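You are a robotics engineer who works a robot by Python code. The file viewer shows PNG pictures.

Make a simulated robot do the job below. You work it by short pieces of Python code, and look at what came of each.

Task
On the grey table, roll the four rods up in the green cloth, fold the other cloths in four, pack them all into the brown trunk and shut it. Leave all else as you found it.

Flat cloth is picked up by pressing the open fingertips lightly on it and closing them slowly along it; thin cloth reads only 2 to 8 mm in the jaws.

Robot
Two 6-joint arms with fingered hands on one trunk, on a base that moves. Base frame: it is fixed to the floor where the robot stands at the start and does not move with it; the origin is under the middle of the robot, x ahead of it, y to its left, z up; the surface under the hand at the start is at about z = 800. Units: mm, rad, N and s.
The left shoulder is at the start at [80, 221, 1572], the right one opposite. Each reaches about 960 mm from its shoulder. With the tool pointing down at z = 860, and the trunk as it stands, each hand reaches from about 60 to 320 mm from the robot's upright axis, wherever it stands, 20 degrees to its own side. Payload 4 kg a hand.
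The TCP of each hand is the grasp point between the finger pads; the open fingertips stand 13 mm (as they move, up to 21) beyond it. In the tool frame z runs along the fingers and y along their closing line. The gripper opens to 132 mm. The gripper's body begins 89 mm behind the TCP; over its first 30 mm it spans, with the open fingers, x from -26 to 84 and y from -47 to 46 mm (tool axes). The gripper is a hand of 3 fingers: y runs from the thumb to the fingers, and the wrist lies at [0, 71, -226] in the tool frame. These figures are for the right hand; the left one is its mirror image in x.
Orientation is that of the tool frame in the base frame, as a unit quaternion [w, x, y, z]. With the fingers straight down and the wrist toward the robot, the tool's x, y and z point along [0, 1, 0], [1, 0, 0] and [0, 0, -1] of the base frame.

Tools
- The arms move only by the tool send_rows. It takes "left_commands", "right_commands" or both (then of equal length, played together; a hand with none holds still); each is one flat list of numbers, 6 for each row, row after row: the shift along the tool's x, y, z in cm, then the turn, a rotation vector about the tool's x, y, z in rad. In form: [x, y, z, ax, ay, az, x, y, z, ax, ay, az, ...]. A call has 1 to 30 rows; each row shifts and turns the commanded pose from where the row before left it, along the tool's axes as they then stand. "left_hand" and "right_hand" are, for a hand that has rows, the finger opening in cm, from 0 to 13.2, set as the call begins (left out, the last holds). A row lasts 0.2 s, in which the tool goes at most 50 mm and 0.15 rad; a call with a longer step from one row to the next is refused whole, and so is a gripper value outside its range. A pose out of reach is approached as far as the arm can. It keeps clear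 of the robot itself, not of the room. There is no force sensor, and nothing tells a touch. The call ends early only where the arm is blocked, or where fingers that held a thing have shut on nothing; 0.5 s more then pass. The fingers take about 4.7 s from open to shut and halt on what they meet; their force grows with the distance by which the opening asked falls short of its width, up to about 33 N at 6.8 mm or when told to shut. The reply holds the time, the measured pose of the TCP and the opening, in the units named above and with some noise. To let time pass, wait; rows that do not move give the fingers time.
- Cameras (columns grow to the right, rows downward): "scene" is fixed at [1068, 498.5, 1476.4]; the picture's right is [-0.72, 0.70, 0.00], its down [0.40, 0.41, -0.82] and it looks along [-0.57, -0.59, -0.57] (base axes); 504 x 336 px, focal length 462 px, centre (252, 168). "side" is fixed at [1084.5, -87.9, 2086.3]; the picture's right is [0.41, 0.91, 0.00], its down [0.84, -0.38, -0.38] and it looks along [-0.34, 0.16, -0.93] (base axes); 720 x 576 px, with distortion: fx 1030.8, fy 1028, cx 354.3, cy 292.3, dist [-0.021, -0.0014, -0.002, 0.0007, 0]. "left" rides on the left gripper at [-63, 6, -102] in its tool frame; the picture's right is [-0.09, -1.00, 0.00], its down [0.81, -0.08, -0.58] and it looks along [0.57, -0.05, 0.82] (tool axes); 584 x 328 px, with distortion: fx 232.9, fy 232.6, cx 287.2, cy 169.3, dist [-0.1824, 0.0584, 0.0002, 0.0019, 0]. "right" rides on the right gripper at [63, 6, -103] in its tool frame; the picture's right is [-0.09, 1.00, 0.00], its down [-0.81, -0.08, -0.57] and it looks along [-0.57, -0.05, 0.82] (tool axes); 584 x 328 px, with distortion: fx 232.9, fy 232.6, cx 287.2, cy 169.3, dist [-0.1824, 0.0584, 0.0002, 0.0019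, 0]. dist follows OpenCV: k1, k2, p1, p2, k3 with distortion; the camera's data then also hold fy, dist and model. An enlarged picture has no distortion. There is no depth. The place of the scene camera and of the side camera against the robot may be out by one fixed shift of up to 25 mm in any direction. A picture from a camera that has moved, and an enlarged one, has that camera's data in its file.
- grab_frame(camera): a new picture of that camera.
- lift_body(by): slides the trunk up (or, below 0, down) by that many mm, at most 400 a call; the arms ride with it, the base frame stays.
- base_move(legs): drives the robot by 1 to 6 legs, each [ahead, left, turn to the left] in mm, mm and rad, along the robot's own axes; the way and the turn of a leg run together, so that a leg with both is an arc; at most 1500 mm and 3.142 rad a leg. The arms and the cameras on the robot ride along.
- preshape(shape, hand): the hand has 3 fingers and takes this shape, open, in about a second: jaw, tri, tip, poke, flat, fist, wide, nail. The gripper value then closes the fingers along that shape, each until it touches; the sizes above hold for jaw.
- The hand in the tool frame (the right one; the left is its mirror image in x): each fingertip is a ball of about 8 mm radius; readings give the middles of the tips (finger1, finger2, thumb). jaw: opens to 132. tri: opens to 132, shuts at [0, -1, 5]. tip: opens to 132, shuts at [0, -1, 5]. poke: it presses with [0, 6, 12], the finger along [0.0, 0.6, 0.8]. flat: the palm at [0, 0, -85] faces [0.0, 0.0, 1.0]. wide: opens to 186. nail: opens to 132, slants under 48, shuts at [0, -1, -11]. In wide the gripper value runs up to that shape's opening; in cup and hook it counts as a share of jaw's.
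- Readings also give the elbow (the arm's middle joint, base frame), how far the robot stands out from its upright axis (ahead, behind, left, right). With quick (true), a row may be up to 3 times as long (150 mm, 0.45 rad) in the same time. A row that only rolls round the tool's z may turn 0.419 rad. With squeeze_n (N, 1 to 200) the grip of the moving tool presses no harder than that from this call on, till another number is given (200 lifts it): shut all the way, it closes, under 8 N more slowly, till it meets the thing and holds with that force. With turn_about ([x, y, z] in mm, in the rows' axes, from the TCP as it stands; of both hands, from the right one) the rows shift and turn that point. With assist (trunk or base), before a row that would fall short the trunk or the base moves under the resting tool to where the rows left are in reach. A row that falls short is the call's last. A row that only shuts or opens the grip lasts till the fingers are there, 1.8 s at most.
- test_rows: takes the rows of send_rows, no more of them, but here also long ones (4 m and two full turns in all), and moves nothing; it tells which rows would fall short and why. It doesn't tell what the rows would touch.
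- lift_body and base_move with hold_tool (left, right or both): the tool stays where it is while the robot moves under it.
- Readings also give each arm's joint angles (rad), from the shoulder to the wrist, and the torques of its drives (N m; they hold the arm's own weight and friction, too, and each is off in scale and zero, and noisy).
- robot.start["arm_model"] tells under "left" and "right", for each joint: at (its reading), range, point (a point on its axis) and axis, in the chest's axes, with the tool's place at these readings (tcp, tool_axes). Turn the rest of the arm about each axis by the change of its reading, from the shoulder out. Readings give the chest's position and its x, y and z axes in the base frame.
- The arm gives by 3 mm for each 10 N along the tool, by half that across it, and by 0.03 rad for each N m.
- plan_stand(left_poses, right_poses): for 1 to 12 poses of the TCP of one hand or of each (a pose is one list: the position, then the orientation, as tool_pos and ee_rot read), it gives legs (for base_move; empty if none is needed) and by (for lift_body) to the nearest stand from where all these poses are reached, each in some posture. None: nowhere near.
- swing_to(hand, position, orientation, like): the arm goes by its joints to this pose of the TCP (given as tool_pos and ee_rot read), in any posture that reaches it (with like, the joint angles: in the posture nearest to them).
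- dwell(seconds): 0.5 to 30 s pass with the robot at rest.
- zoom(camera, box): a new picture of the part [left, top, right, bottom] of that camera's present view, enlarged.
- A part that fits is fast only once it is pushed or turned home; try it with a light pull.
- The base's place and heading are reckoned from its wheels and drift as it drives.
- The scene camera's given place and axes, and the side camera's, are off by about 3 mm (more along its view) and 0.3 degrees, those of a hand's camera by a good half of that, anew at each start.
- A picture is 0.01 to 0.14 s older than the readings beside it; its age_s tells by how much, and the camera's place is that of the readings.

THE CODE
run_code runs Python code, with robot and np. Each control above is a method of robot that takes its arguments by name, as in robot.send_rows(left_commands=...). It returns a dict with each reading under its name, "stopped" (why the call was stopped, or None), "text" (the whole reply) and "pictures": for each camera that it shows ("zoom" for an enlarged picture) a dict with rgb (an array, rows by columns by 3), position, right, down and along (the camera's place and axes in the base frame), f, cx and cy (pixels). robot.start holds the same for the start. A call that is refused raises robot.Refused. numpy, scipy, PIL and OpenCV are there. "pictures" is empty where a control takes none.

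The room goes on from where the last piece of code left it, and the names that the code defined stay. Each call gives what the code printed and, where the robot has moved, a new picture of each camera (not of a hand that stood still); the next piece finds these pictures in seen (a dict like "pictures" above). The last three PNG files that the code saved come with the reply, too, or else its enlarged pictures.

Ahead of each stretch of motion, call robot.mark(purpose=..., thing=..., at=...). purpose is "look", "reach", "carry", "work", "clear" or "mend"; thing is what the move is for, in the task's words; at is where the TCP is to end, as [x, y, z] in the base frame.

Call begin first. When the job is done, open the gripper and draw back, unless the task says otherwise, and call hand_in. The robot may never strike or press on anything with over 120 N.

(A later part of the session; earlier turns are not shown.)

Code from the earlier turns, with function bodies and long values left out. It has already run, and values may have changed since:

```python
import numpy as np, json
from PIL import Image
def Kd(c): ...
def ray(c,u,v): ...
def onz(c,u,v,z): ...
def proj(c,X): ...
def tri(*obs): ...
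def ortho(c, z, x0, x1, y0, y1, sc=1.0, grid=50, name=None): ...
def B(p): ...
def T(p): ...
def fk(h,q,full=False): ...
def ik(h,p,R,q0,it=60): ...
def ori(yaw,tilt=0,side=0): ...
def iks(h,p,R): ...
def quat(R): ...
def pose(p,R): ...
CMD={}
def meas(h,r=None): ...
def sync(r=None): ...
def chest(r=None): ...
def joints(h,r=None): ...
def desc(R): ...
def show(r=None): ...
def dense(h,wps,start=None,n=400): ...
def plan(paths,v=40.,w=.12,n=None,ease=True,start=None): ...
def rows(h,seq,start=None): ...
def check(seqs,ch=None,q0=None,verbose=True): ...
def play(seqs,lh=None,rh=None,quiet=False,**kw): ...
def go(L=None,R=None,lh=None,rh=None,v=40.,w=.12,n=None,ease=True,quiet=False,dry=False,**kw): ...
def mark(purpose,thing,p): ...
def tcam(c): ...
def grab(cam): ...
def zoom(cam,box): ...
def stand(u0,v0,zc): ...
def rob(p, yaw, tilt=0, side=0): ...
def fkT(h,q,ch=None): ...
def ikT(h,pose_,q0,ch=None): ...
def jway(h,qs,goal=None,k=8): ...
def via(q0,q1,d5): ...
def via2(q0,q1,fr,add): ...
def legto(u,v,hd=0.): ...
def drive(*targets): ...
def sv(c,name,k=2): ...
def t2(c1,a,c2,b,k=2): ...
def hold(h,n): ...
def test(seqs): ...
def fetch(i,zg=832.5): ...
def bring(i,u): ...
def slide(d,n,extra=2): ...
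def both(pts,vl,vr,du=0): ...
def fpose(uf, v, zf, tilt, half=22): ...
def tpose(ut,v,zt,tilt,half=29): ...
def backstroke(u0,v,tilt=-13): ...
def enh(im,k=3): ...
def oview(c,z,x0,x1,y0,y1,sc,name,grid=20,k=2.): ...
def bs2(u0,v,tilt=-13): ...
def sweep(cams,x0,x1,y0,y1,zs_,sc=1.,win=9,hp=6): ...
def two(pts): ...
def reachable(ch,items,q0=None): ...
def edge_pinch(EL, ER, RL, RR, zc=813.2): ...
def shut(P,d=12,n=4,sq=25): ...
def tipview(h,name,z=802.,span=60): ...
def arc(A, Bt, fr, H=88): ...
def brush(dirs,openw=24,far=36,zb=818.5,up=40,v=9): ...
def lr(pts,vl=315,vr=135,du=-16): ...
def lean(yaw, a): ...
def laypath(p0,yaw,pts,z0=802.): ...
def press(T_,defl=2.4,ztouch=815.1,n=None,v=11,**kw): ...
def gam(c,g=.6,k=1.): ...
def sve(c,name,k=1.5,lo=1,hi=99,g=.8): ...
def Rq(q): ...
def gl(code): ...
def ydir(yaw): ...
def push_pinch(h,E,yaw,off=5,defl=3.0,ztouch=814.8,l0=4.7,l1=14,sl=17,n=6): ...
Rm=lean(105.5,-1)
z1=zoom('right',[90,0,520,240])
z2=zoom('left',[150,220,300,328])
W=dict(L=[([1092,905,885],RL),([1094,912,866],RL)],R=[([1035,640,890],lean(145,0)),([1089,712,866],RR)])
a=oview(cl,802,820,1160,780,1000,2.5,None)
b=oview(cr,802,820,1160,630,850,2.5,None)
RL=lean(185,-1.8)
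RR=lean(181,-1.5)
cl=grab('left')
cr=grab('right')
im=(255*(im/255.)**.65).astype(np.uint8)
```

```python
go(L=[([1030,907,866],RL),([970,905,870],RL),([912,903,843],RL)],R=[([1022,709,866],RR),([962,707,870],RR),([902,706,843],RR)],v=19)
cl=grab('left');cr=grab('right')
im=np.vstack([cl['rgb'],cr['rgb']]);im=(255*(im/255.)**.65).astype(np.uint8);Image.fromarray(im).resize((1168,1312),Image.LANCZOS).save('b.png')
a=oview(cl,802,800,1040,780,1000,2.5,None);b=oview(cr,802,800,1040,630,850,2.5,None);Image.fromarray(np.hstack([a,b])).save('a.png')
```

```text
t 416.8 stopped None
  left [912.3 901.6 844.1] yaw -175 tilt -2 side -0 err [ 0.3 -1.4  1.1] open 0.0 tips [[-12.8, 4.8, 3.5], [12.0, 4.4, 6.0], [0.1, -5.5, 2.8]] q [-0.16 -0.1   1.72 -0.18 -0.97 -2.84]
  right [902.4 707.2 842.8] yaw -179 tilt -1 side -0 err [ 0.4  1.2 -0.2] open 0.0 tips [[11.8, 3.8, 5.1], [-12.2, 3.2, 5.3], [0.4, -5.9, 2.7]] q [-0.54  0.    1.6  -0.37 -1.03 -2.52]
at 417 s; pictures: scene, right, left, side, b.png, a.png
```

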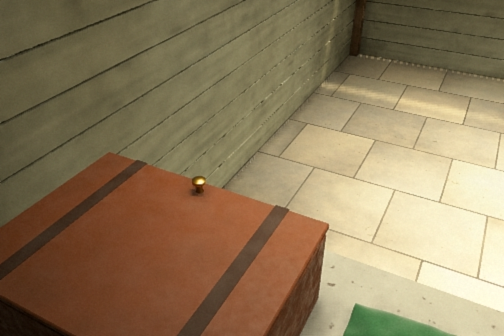

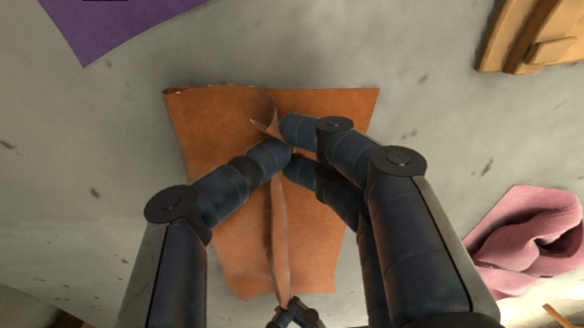

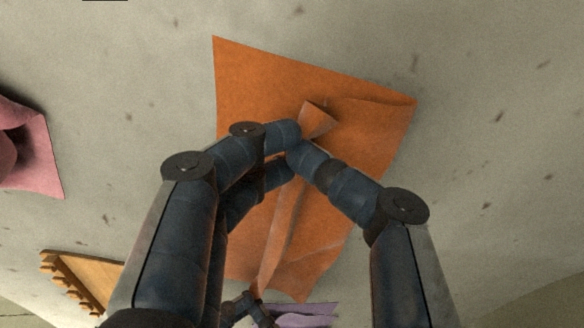

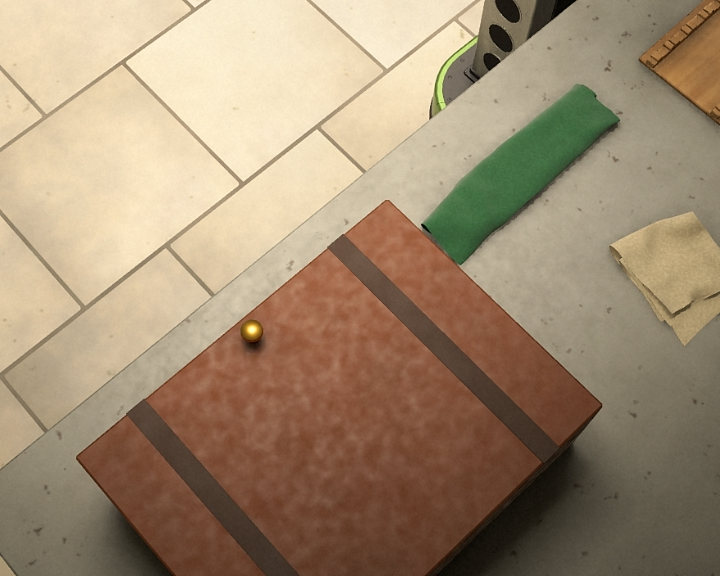

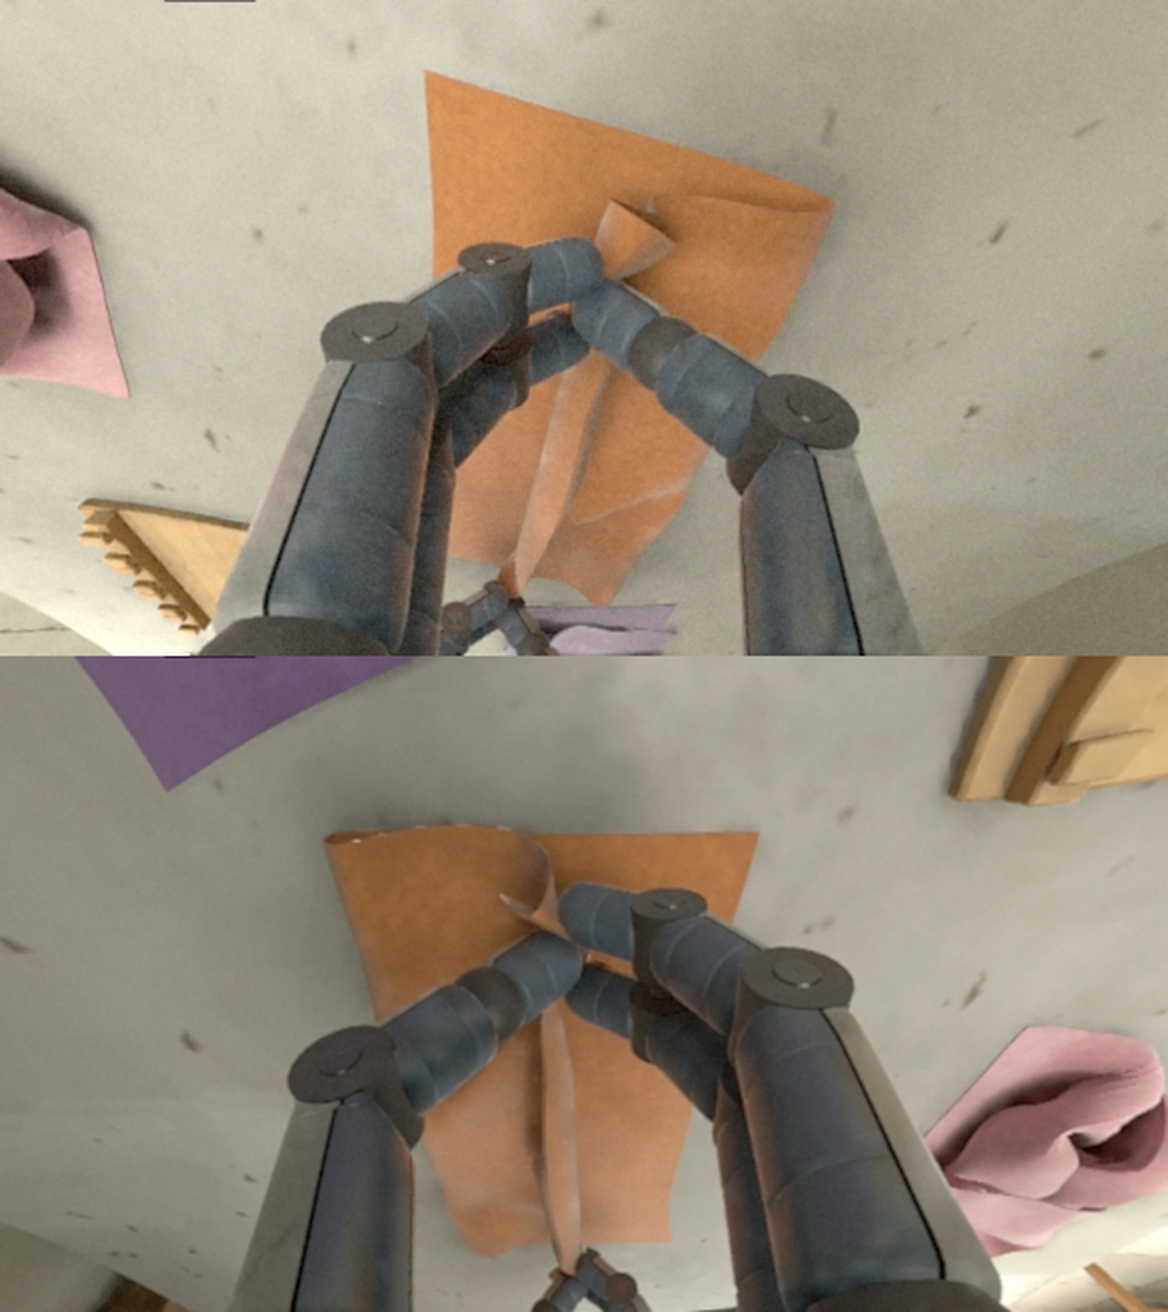

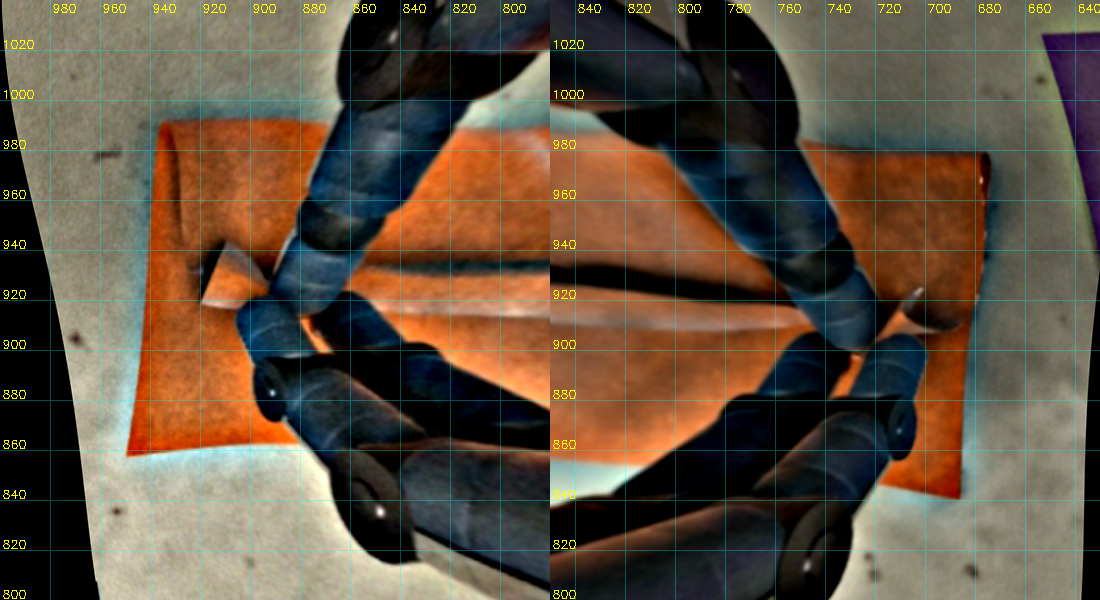

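```python
go(L=[([895,902,829],RL),([885,902,820],RL)],R=[([882,706,829],RR),([867,706,820],RR)],v=9,quiet=True)
mark('clear','orange cloth',[850,902,880])
play(slide({'left':[-8,0,0],'right':[-8,0,0]},4,1),lh=24,rh=24)
cl=grab('left');cr=grab('right')
im=np.vstack([cl['rgb'],cr['rgb']]);im=(255*(im/255.)**.65).astype(np.uint8);Image.fromarray(im).resize((1168,1312),Image.LANCZOS).save('b.png')
a=oview(cl,802,800,1040,780,1000,2.5,None);b=oview(cr,802,800,1040,630,850,2.5,None);Image.fromarray(np.hstack([a,b])).save('a.png')
```

```text
t 420.2 stopped None
  left [877.  902.1 820.5] yaw -175 tilt -2 side -0 err [0.  0.1 0.5] open 24.2 tips [[-12.0, 19.9, 5.4], [12.3, 19.2, 4.5], [-0.1, -21.8, 4.6]] q [-0.18 -0.19  1.73 -0.21 -0.9  -2.8 ]
  right [859.  705.5 819.1] yaw -179 tilt -1 side -0 err [-0.  -0.5 -0.9] open 23.8 tips [[11.7, 20.0, 5.1], [-11.7, 20.4, 4.5], [0.6, -20.4, 4.1]] q [-0.6  -0.09  1.63 -0.43 -1.   -2.42]
at 420 s; pictures: scene, right, left, side, b.png, a.png
```

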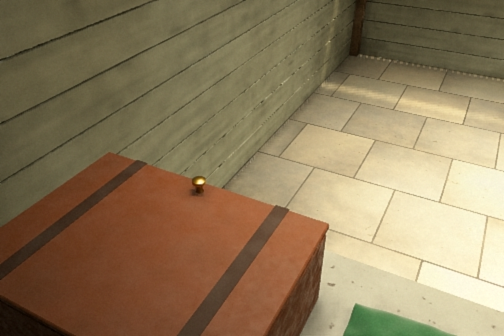

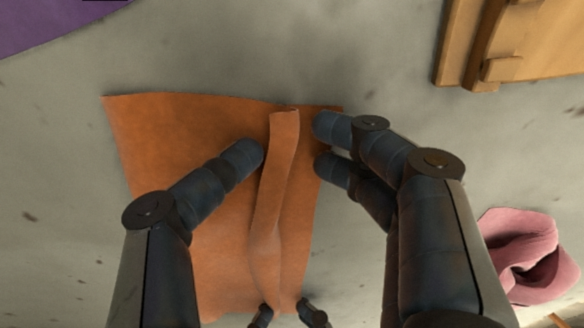

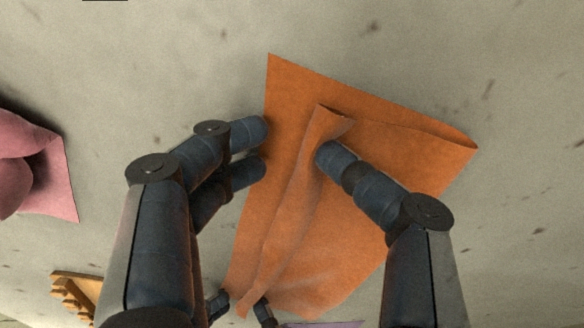

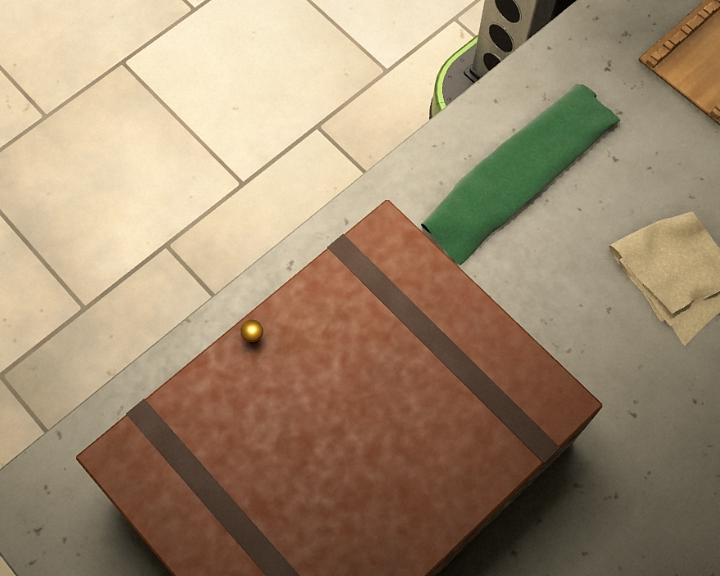

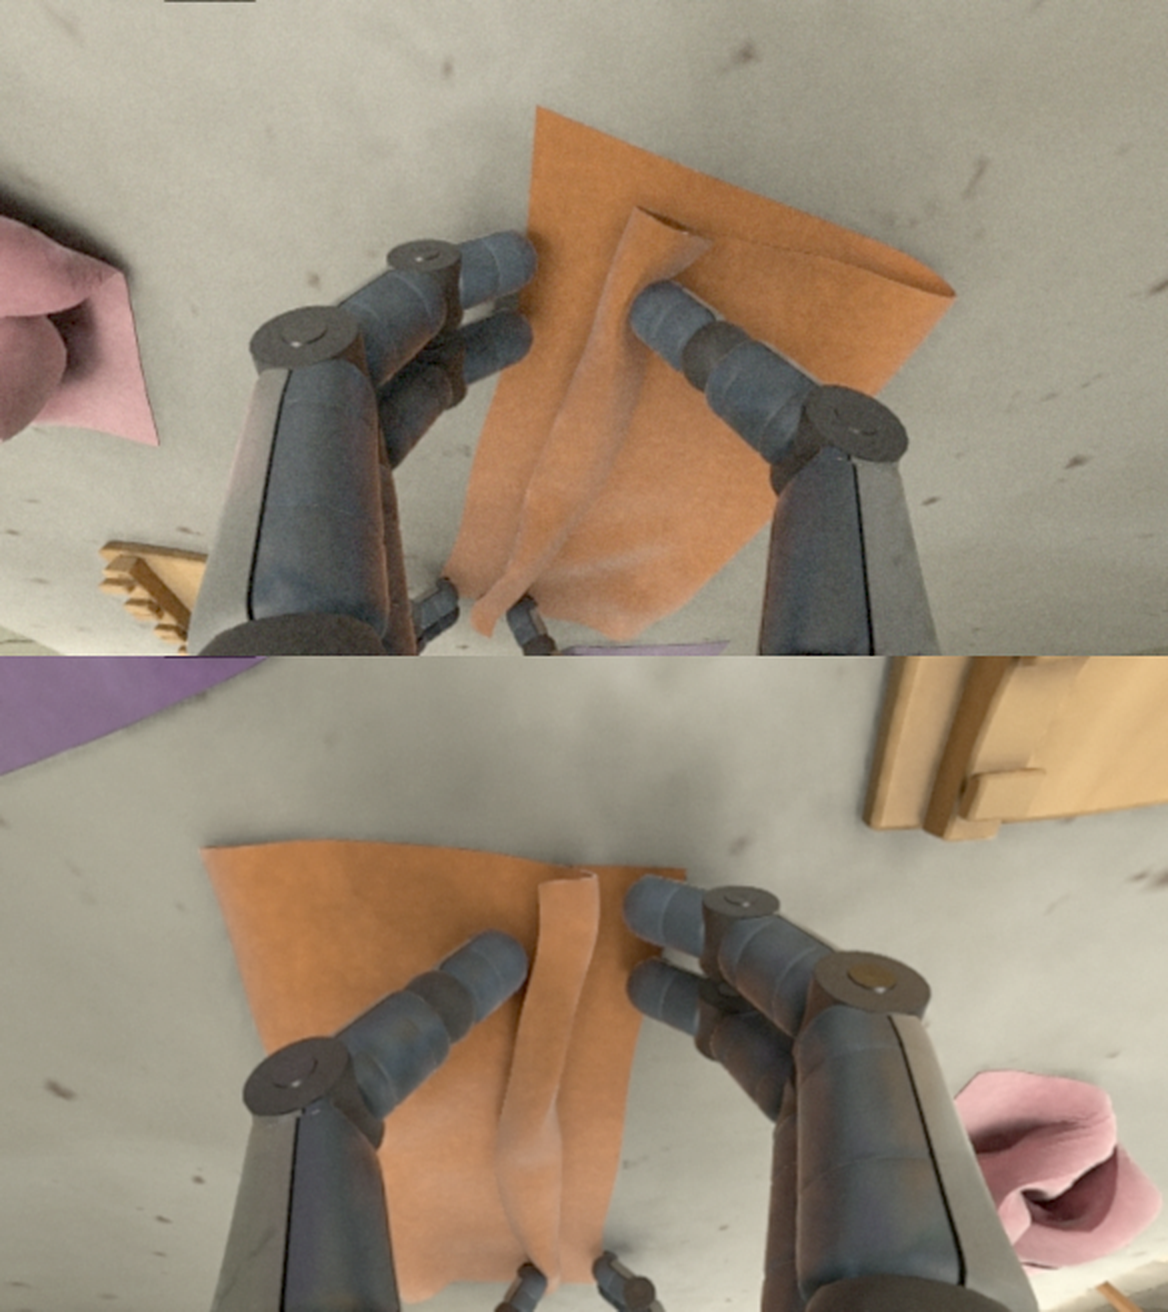

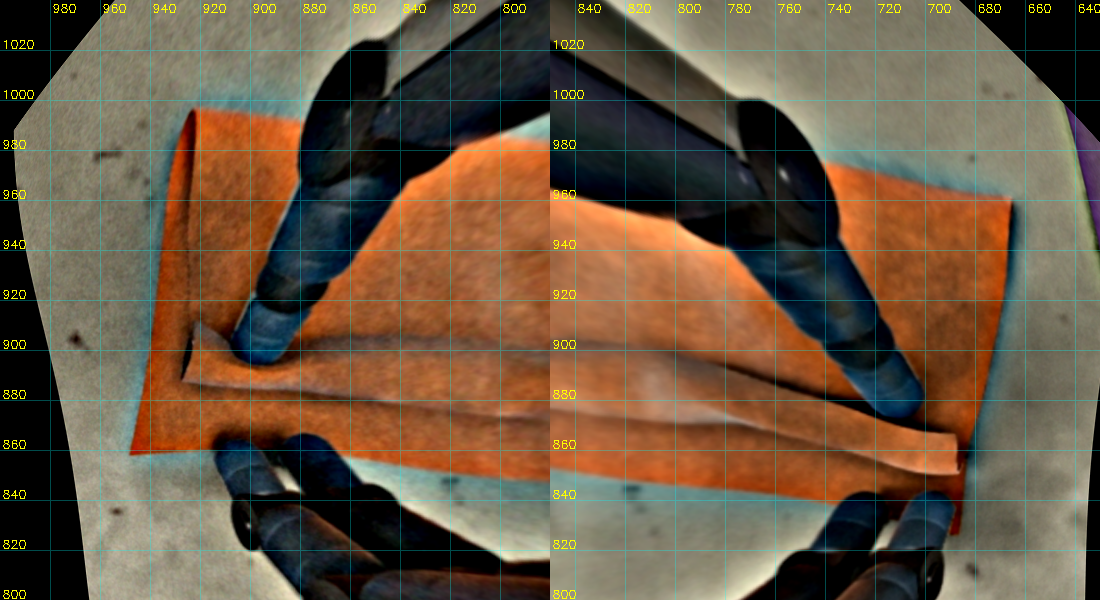

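```python
go(L=[([872,903,818],RL),([845,906,817.5],RL),([836,907,826],RL),([832,907,870],RL)],R=[([853,707,818.8],RR),([820,711,818.5],RR),([810,712,827],RR),([808,712,870],RR)],v=9)
cl=grab('left');cr=grab('right')
im=np.vstack([cl['rgb'],cr['rgb']]);im=(255*(im/255.)**.65).astype(np.uint8);Image.fromarray(im).resize((1168,1312),Image.LANCZOS).save('b.png')
a=oview(cl,802,780,1020,780,1000,2.5,None);b=oview(cr,802,780,1020,630,850,2.5,None);Image.fromarray(np.hstack([a,b])).save('a.png')
```

```text
t 423.3 stopped None
  left [832.4 907.2 870.8] yaw -175 tilt -2 side -0 err [0.4 0.2 0.8] open 24.0 tips [[-12.0, 19.9, 5.4], [12.3, 19.2, 4.5], [-0.1, -21.8, 4.6]] q [-0.19 -0.32  1.98 -0.2  -1.03 -2.82]
  right [808.  711.4 868.5] yaw -179 tilt -1 side -0 err [-0.  -0.6 -1.5] open 23.5 tips [[11.7, 20.0, 5.1], [-11.7, 20.4, 4.5], [0.6, -20.4, 4.1]] q [-0.71 -0.2   1.87 -0.45 -1.17 -2.38]
at 423 s; pictures: scene, right, left, side, b.png, a.png
```

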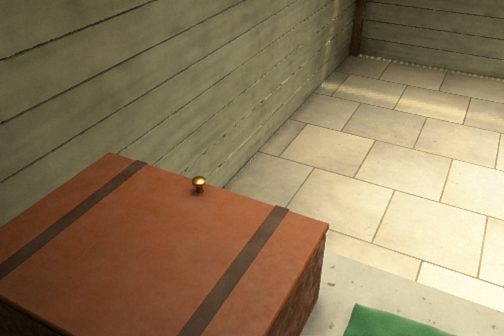

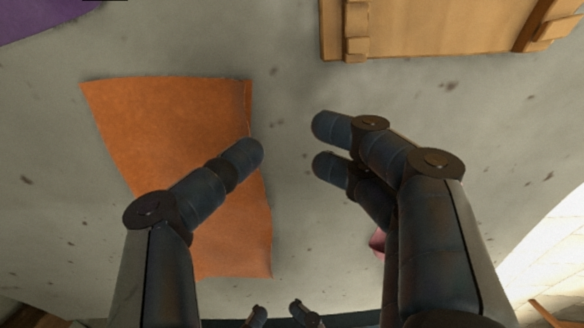

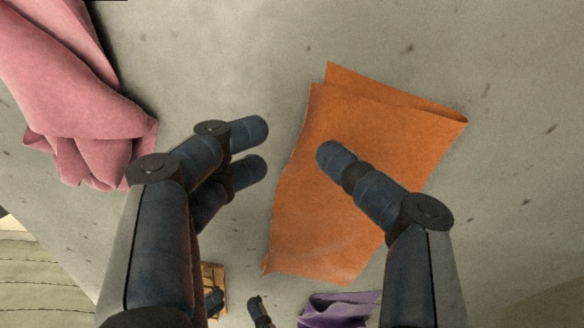

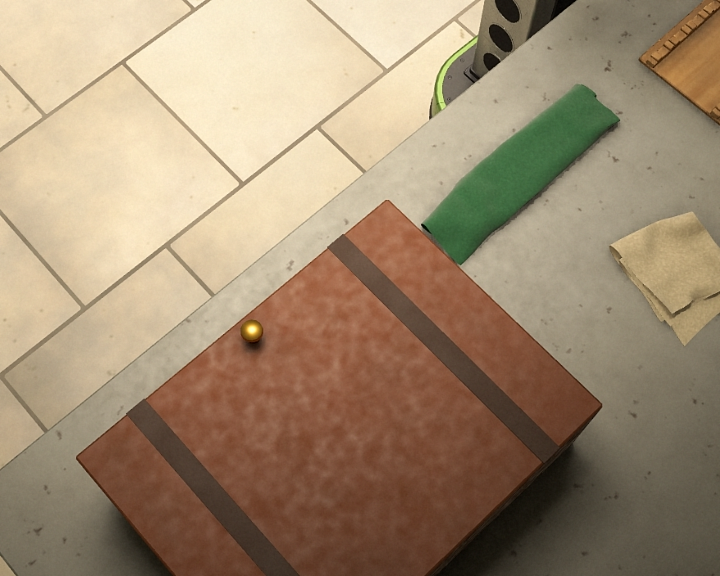

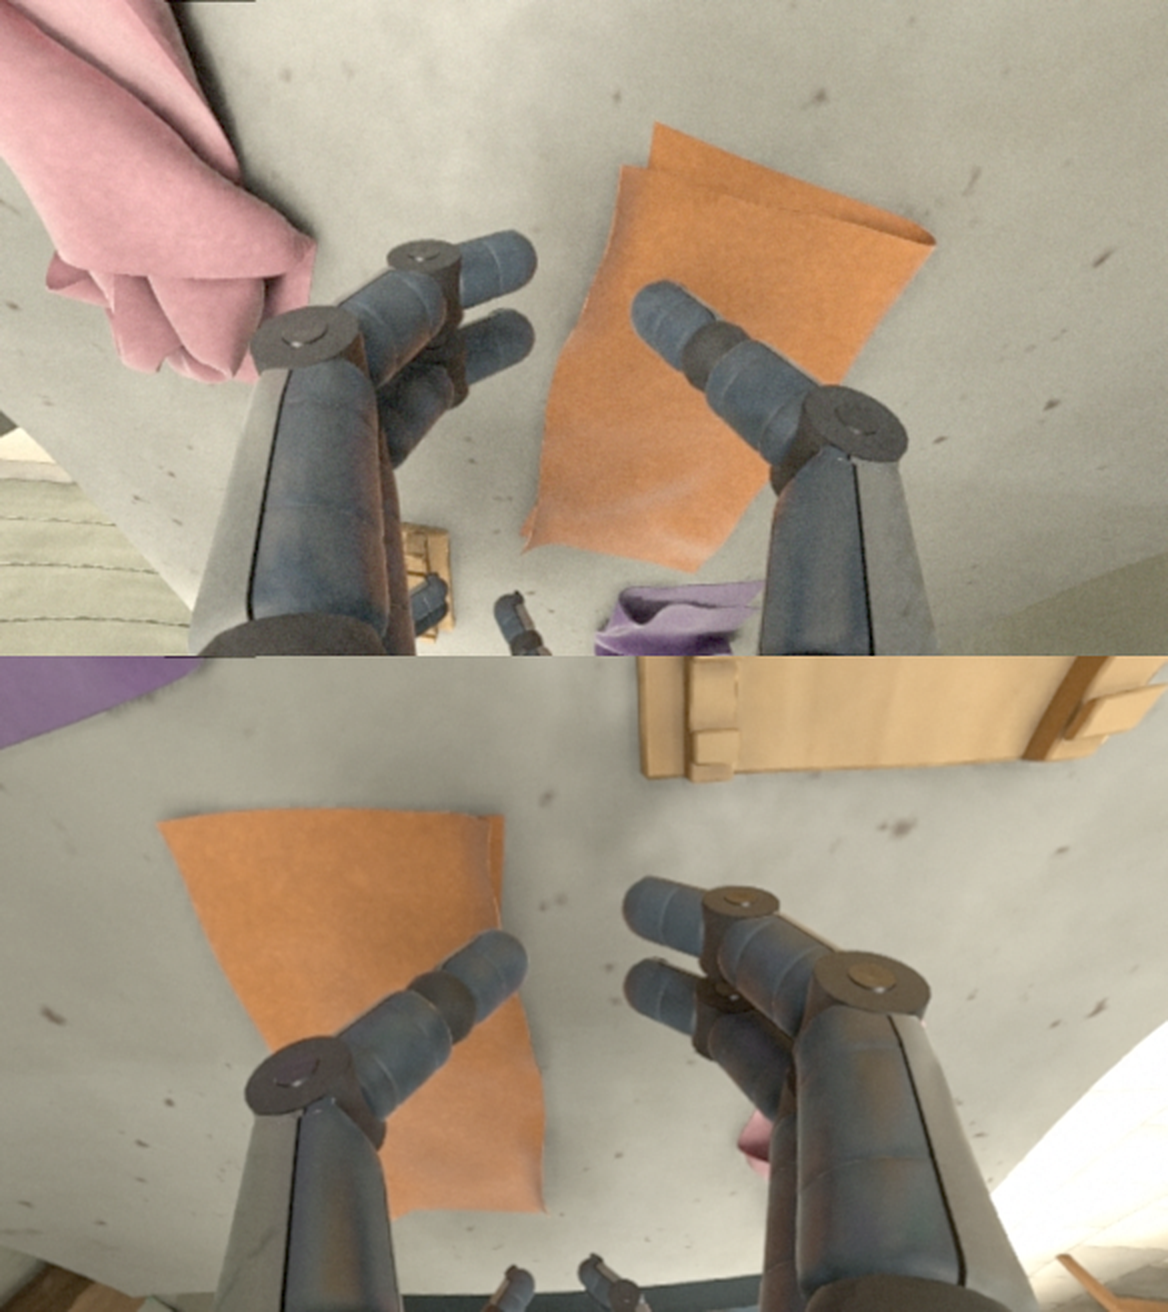

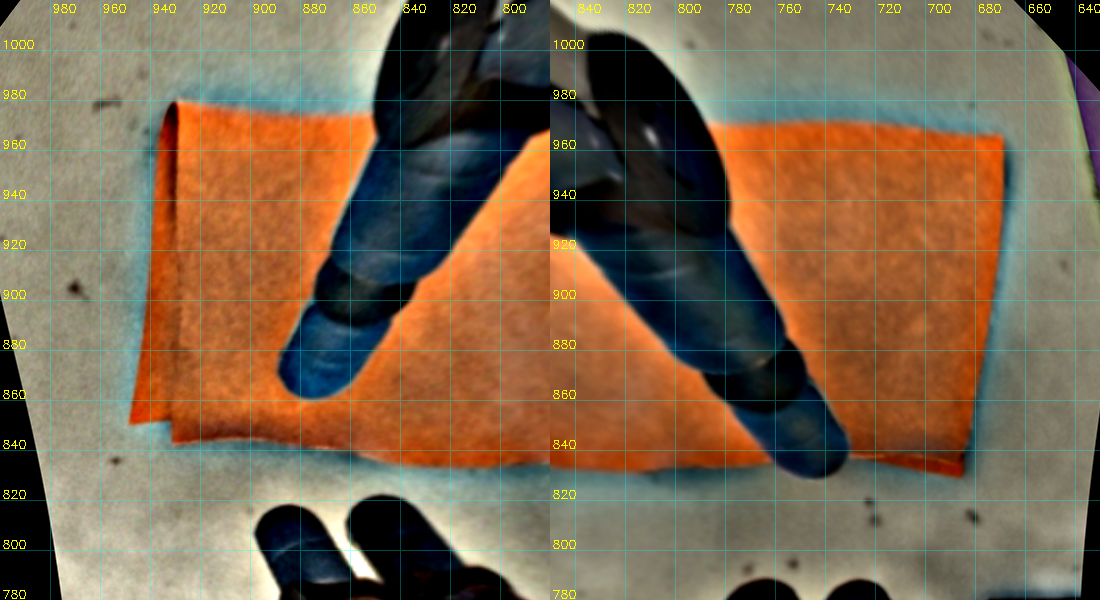

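```python
mark('reach','orange cloth',[903,915,814])
Ro=lean(264,-3.5)
W=dict(L=[([870,912,880],lean(225,-2)),([903,915,862],Ro)],R=[([810,580,905],lean(172,0)),([850,450,925],lean(160,0))])
go(**W,dry=True)
ch=chest();reachable(ch,[('left',[893,810,870],lean(264,0)),('left',[888,700,820],lean(264,0)),('left',[884,660,870],lean(264,0))])
go(**W,lh=30)
cl=grab('left');oview(cl,802.5,800,1010,650,1000,3,'a.png');
```

```text
left 14 rows; ik err 0.0 margins [1.61 0.85 0.6  2.22 0.29 0.23] max dq 0.13 end [-0.23  0.05  1.6  -0.64 -1.72 -1.52]
right 14 rows; ik err 0.0 margins [1.18 0.79 0.44 2.43 0.84 0.1 ] max dq 0.08 end [ 0.13 -0.26  2.09 -0.16 -1.15 -2.91]
left [893, 810, 870] yaw -96 tilt 0 side 0 err 0.0 [-0.51  0.14  1.5  -0.67 -1.89 -1.3 ]
left [888, 700, 820] yaw -96 tilt 0 side 0 err 0.0 [-0.71  0.34  1.08 -0.58 -1.83 -1.  ]
left [884, 660, 870] yaw -96 tilt 0 side 0 err 0.0 [-0.77  0.39  1.16 -0.58 -1.96 -1.02]
t 426.9 stopped None
  left [903.  914.6 862.7] yaw -96 tilt -1 side -3 err [ 0.  -0.4  0.7] open 30.8 tips [[-12.2, 22.9, 5.0], [11.9, 23.5, 4.9], [-0.3, -23.5, 3.6]] q [-0.24  0.04  1.62 -0.64 -1.73 -1.52]
  right [849.4 449.1 924.2] yaw 160 tilt 0 side 0 err [-0.6 -0.9 -0.8] open 23.5 tips [[11.7, 20.0, 5.1], [-11.7, 20.4, 4.5], [0.6, -20.4, 4.1]] q [ 0.13 -0.28  2.1  -0.15 -1.14 -2.91]
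at 427 s; pictures: scene, right, left, side, a.png
```

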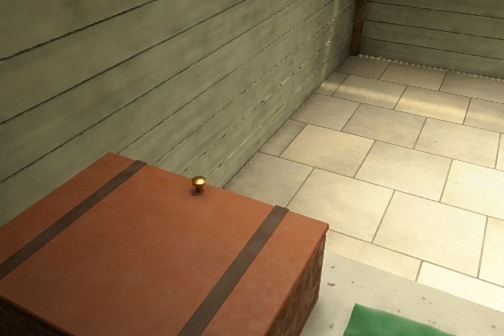

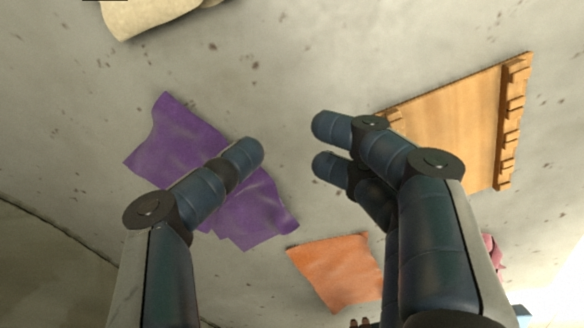

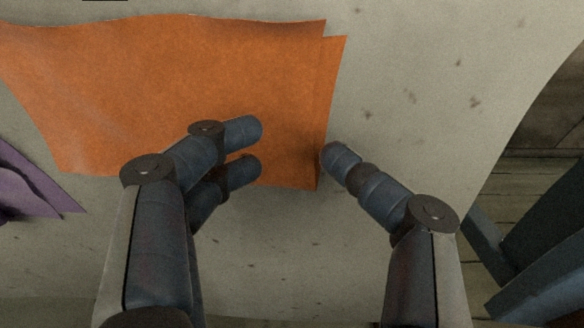

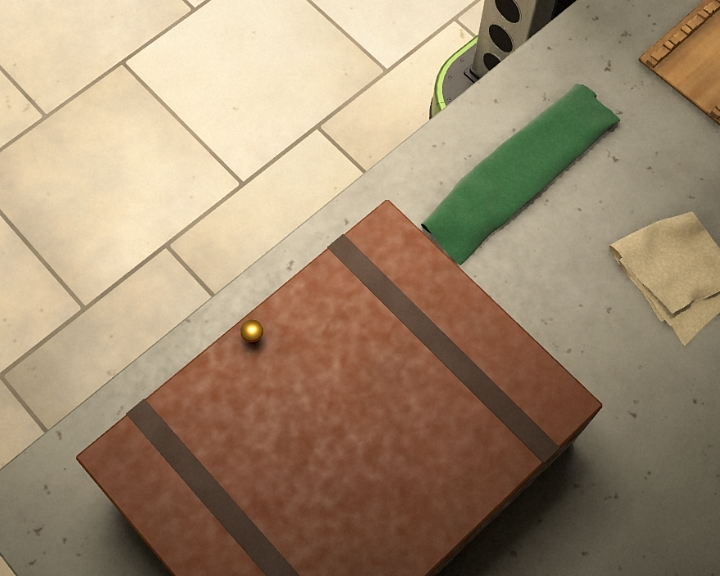

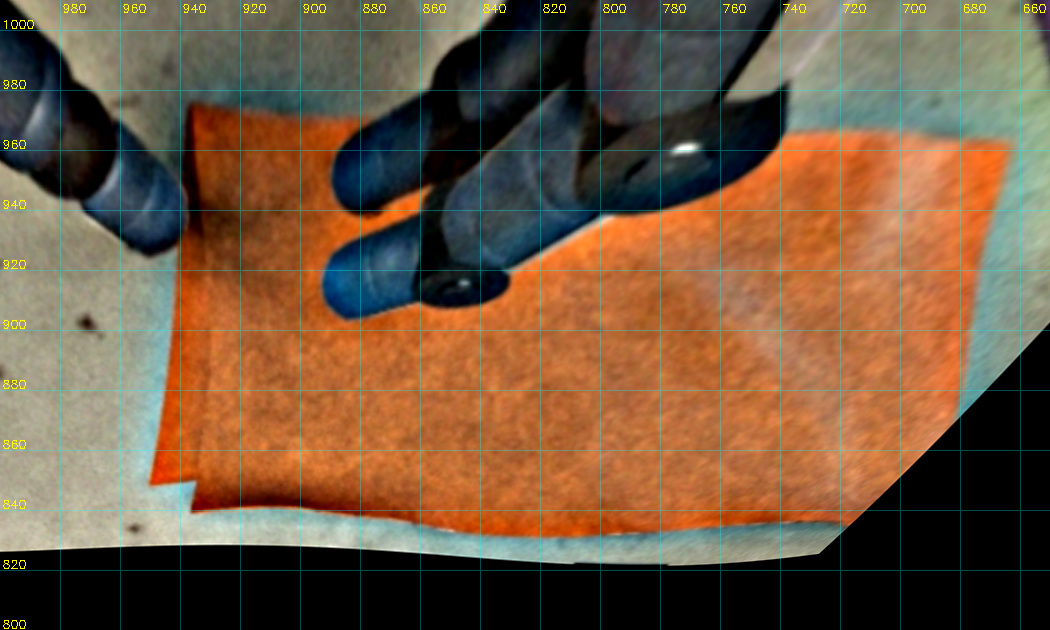

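```python
e=ydir(264)
go(L=[([899.5,917,837],Ro)],v=11,quiet=True)
press({'left':(899.5,917,Ro)},defl=2.4,ztouch=815.6)
play(slide({'left':e*15+[0,0,-.3]},5,2),lh=0,squeeze_n=25)
mark('work','orange cloth',[882,703,822])
p=CMD['left'][0]+e*14;p[2]=843
go(L=[(p,Ro)],v=8)
cl=grab('left');oview(cl,802.5,800,1010,650,1000,3,'a.png');
z1=zoom('left',[170,0,430,240]);sve(z1,'b.png',1.8,g=.7)
```

```text
left free [ 0.2 -0.8  1.1] cmd z 812.1 meas [899.1 917.  815.4] give 2.2
t 431.5 stopped None
  left [898.  902.8 816.3] yaw -96 tilt -0 side -3 err [ 0.3 -0.1  4.5] open 0.0 tips [[-12.1, 2.6, 6.1], [12.2, 2.2, 5.3], [0.1, -9.7, 4.8]] q [-0.27  0.05  1.47 -0.64 -1.64 -1.41]
  right [849.6 449.3 924.2] yaw 160 tilt 0 side 0 err [-0.4 -0.7 -0.8] open 23.5 tips [[11.7, 20.0, 5.1], [-11.7, 20.4, 4.5], [0.6, -20.4, 4.1]] q [ 0.13 -0.27  2.1  -0.15 -1.14 -2.9 ]
t 433.5 stopped None
  left [896.6 888.  844. ] yaw -96 tilt -0 side -3 err [ 0.3 -0.9  1. ] open 0.0 tips [[-11.0, 1.6, 3.8], [11.6, 1.6, 4.0], [-0.4, -4.8, 1.6]] q [-0.3   0.04  1.56 -0.63 -1.72 -1.43]
  right [849.9 449.4 924.2] yaw 160 tilt 0 side 0 err [-0.1 -0.6 -0.8] open 23.5 tips [[11.7, 20.0, 5.1], [-11.7, 20.4, 4.5], [0.6, -20.4, 4.1]] q [ 0.13 -0.27  2.1  -0.15 -1.14 -2.9 ]
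at 434 s; pictures: scene, left, side, a.png, b.png
```

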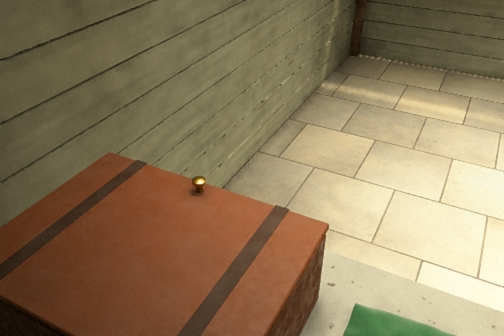

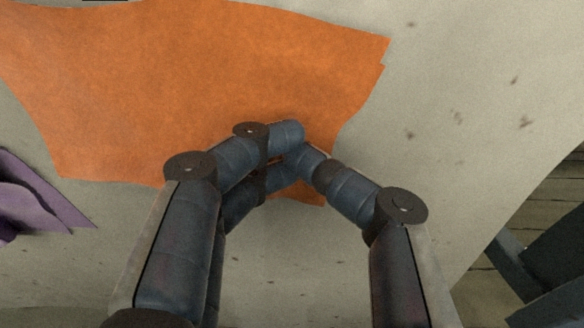

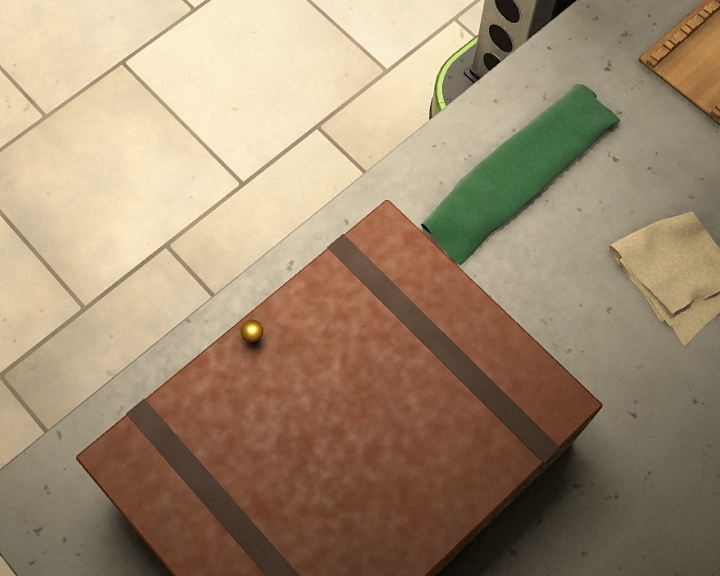

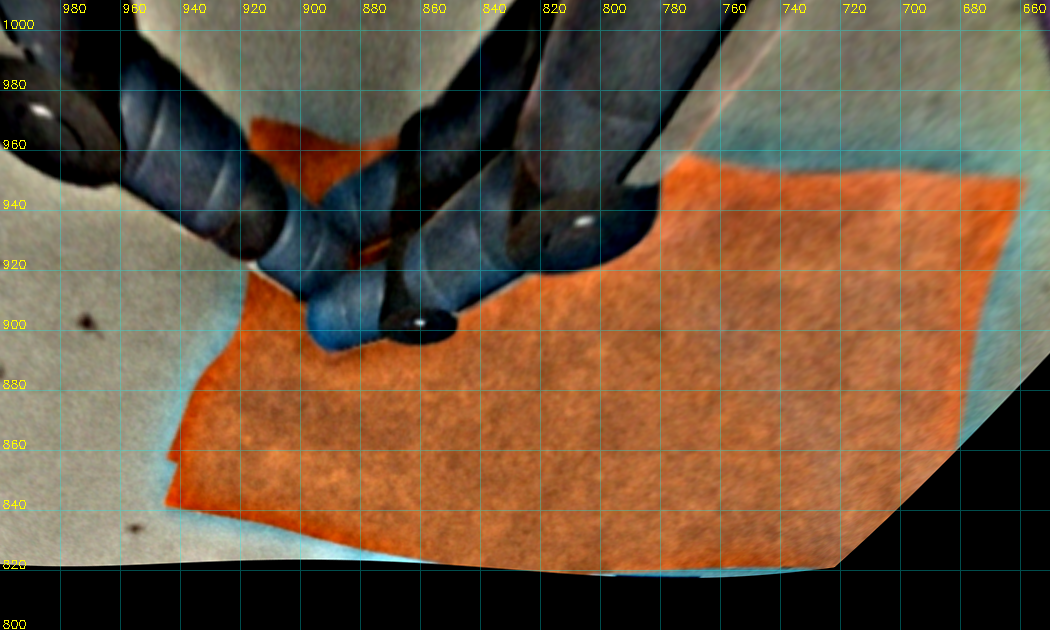

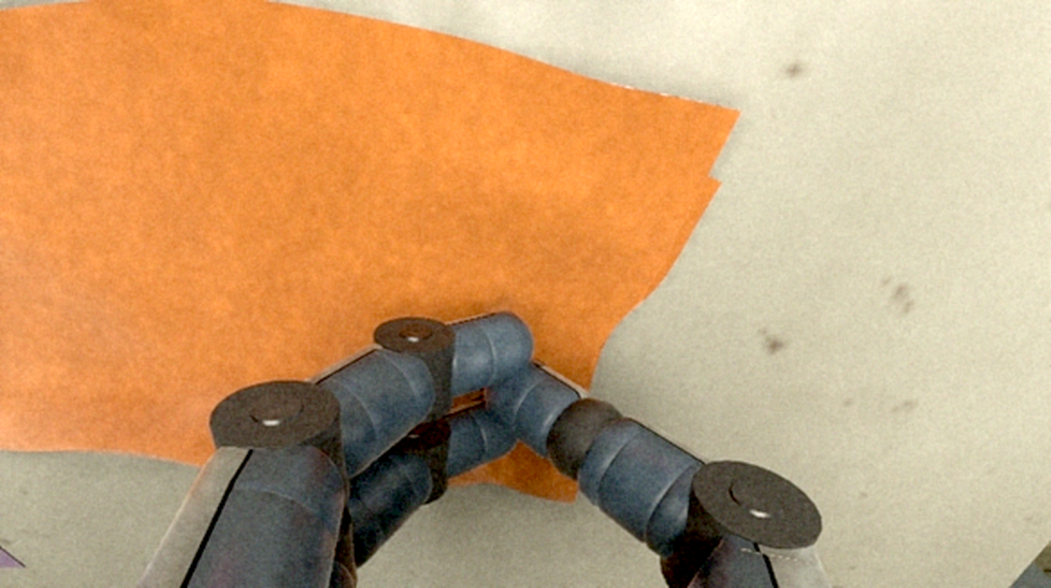

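```python
mark('mend','orange cloth',[897,900,814])
go(L=[([897,898,858],lean(264,-2))],lh=46,n=8)
cl=grab('left');oview(cl,803,800,1010,650,1000,3,'a.png');
z1=zoom('left',[200,0,440,240]);sve(z1,'b.png',1.8,g=.7)
z2=zoom('right',[270,210,410,328]);sve(z2,'c.png',1.8,g=.7)
```

```text
t 435.9 stopped None
  left [897.4 896.8 859.4] yaw -96 tilt -0 side -2 err [ 0.4 -1.2  1.4] open 46.0 tips [[-12.1, 31.4, 5.9], [12.2, 30.4, 5.1], [-0.3, -31.9, 4.3]] q [-0.3   0.04  1.61 -0.66 -1.75 -1.46]
  right [849.9 449.5 924.2] yaw 160 tilt 0 side 0 err [-0.1 -0.5 -0.8] open 23.5 tips [[11.7, 20.0, 5.1], [-11.7, 20.4, 4.5], [0.6, -20.4, 4.1]] q [ 0.13 -0.27  2.1  -0.15 -1.14 -2.9 ]
at 436 s; pictures: scene, left, side, a.png, b.png, c.png
```

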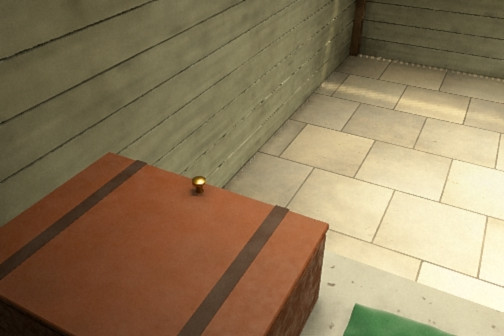

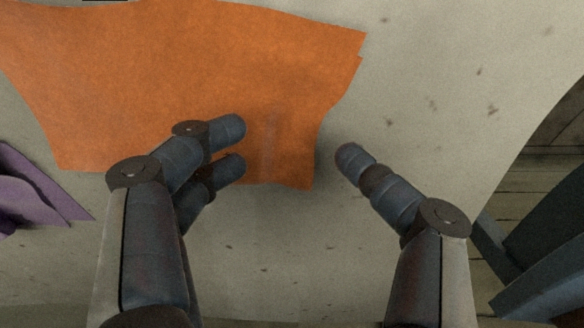

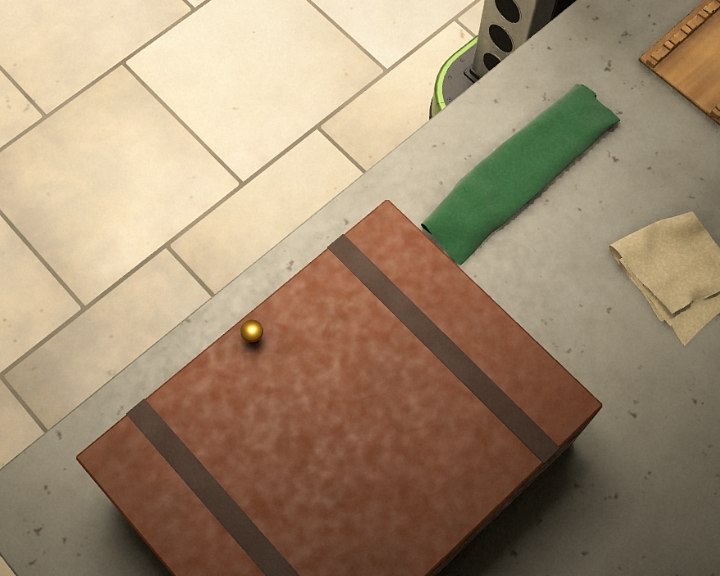

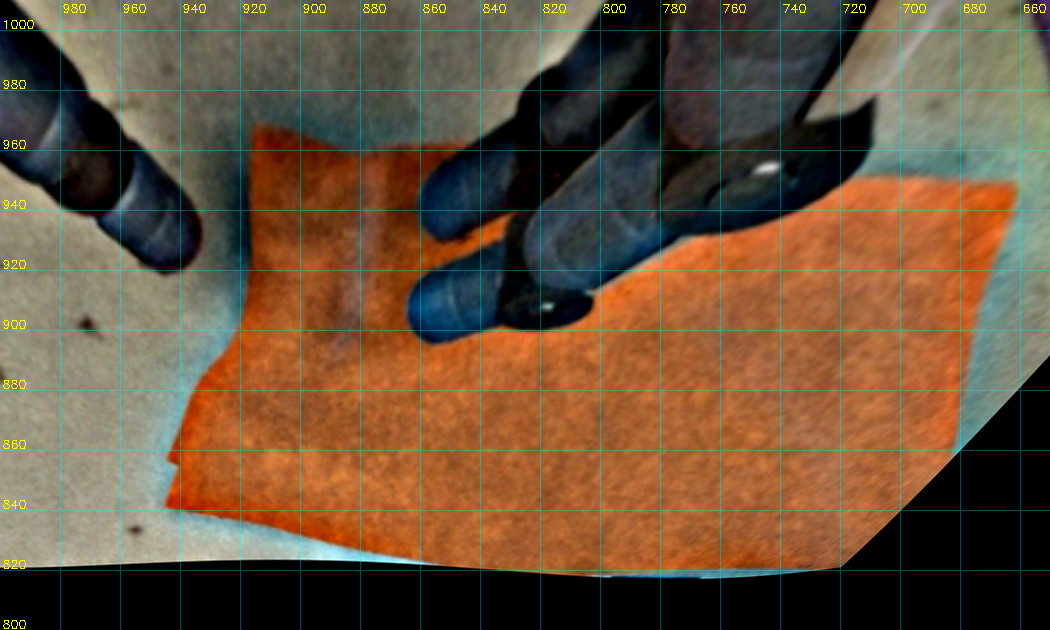

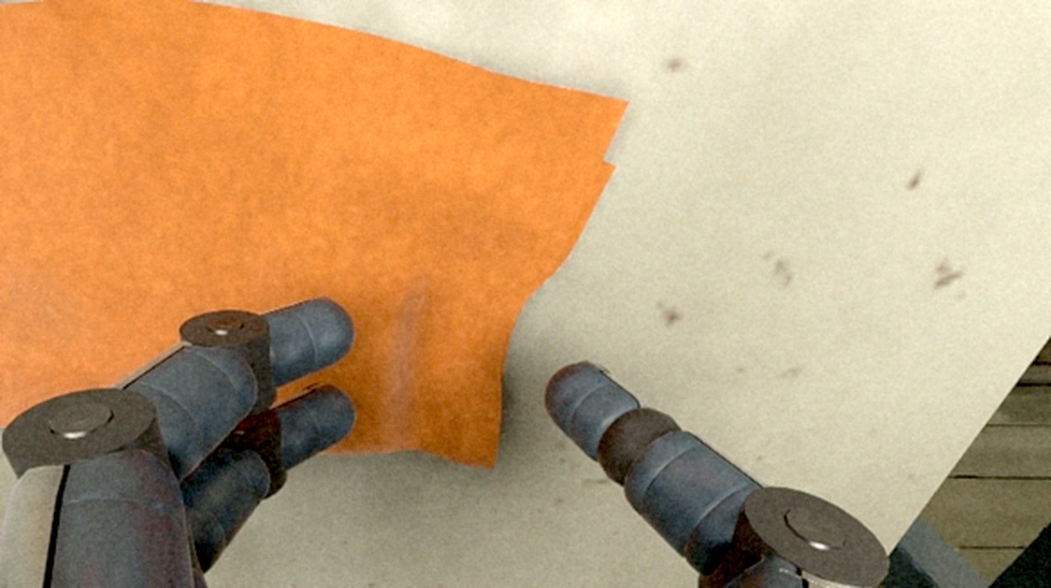

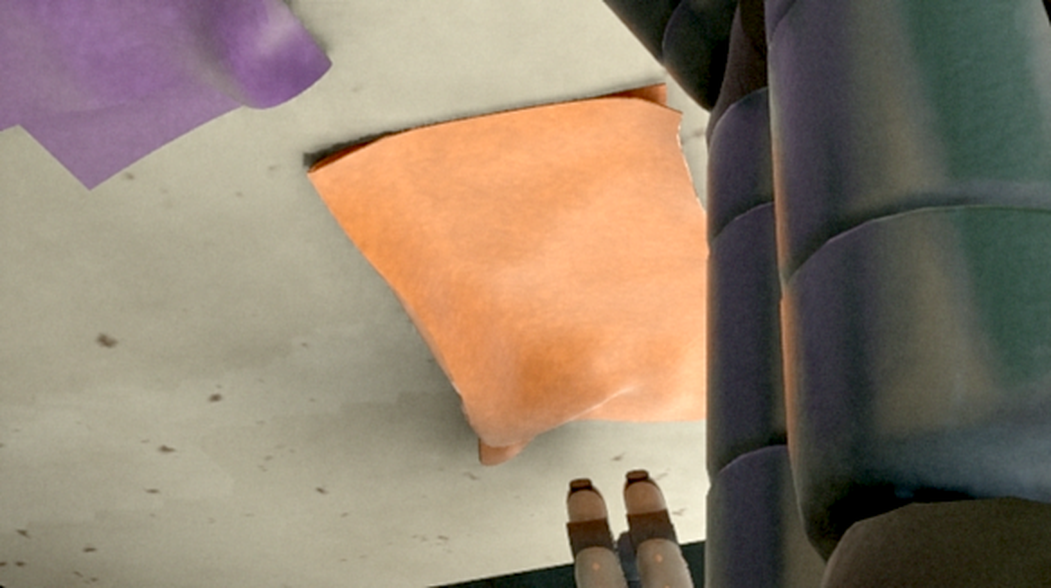

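```python
Ro=lean(265,-2)
go(L=[([907,893,838],Ro)],lh=31,n=5,quiet=True)
press({'left':(907,893,Ro)},defl=1.4,ztouch=815.8)
e=ydir(265)
play(slide({'left':e*9+[0,0,-.3]},5,2),lh=0,squeeze_n=25)
c0=grab('left')
mark('work','orange cloth',[882,703,822])
p=CMD['left'][0]+e*8;p[2]=840
go(L=[(p,Ro)],v=6)
cl=grab('left');oview(cl,802.5,800,1010,650,1000,3,'a.png');
z1=zoom('left',[170,0,430,240]);sve(z1,'b.png',1.8,g=.7)
z2=zoom('right',[270,210,410,328]);sve(z2,'c.png',1.8,g=.7)
```

```text
left free [ 0.3 -1.3  1.4] cmd z 813.0 meas [907.1 892.7 816.4] give 2.0
t 440.5 stopped None
  left [906.6 883.7 816.4] yaw -95 tilt -0 side -2 err [ 0.7 -1.7  3.7] open 0.0 tips [[-12.4, 5.7, 5.9], [11.6, 4.8, 6.3], [0.5, -10.5, 3.8]] q [-0.32  0.09  1.42 -0.65 -1.67 -1.35]
  right [849.7 449.3 924.2] yaw 160 tilt 0 side 0 err [-0.3 -0.7 -0.8] open 23.5 tips [[11.7, 20.0, 5.1], [-11.7, 20.4, 4.5], [0.6, -20.4, 4.1]] q [ 0.13 -0.27  2.1  -0.15 -1.14 -2.9 ]
t 442.5 stopped None
  left [905.3 876.1 841.6] yaw -95 tilt -0 side -2 err [ 0.1 -1.3  1.6] open 0.0 tips [[-11.4, 4.1, 5.6], [12.1, 3.1, 5.1], [0.9, -7.2, 3.3]] q [-0.34  0.09  1.5  -0.65 -1.74 -1.38]
  right [850.  449.3 924.2] yaw 160 tilt 0 side 0 err [-0.  -0.7 -0.8] open 23.5 tips [[11.7, 20.0, 5.1], [-11.7, 20.4, 4.5], [0.6, -20.4, 4.1]] q [ 0.13 -0.27  2.1  -0.15 -1.14 -2.9 ]
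at 442 s; pictures: scene, left, side, a.png, b.png, c.png
```

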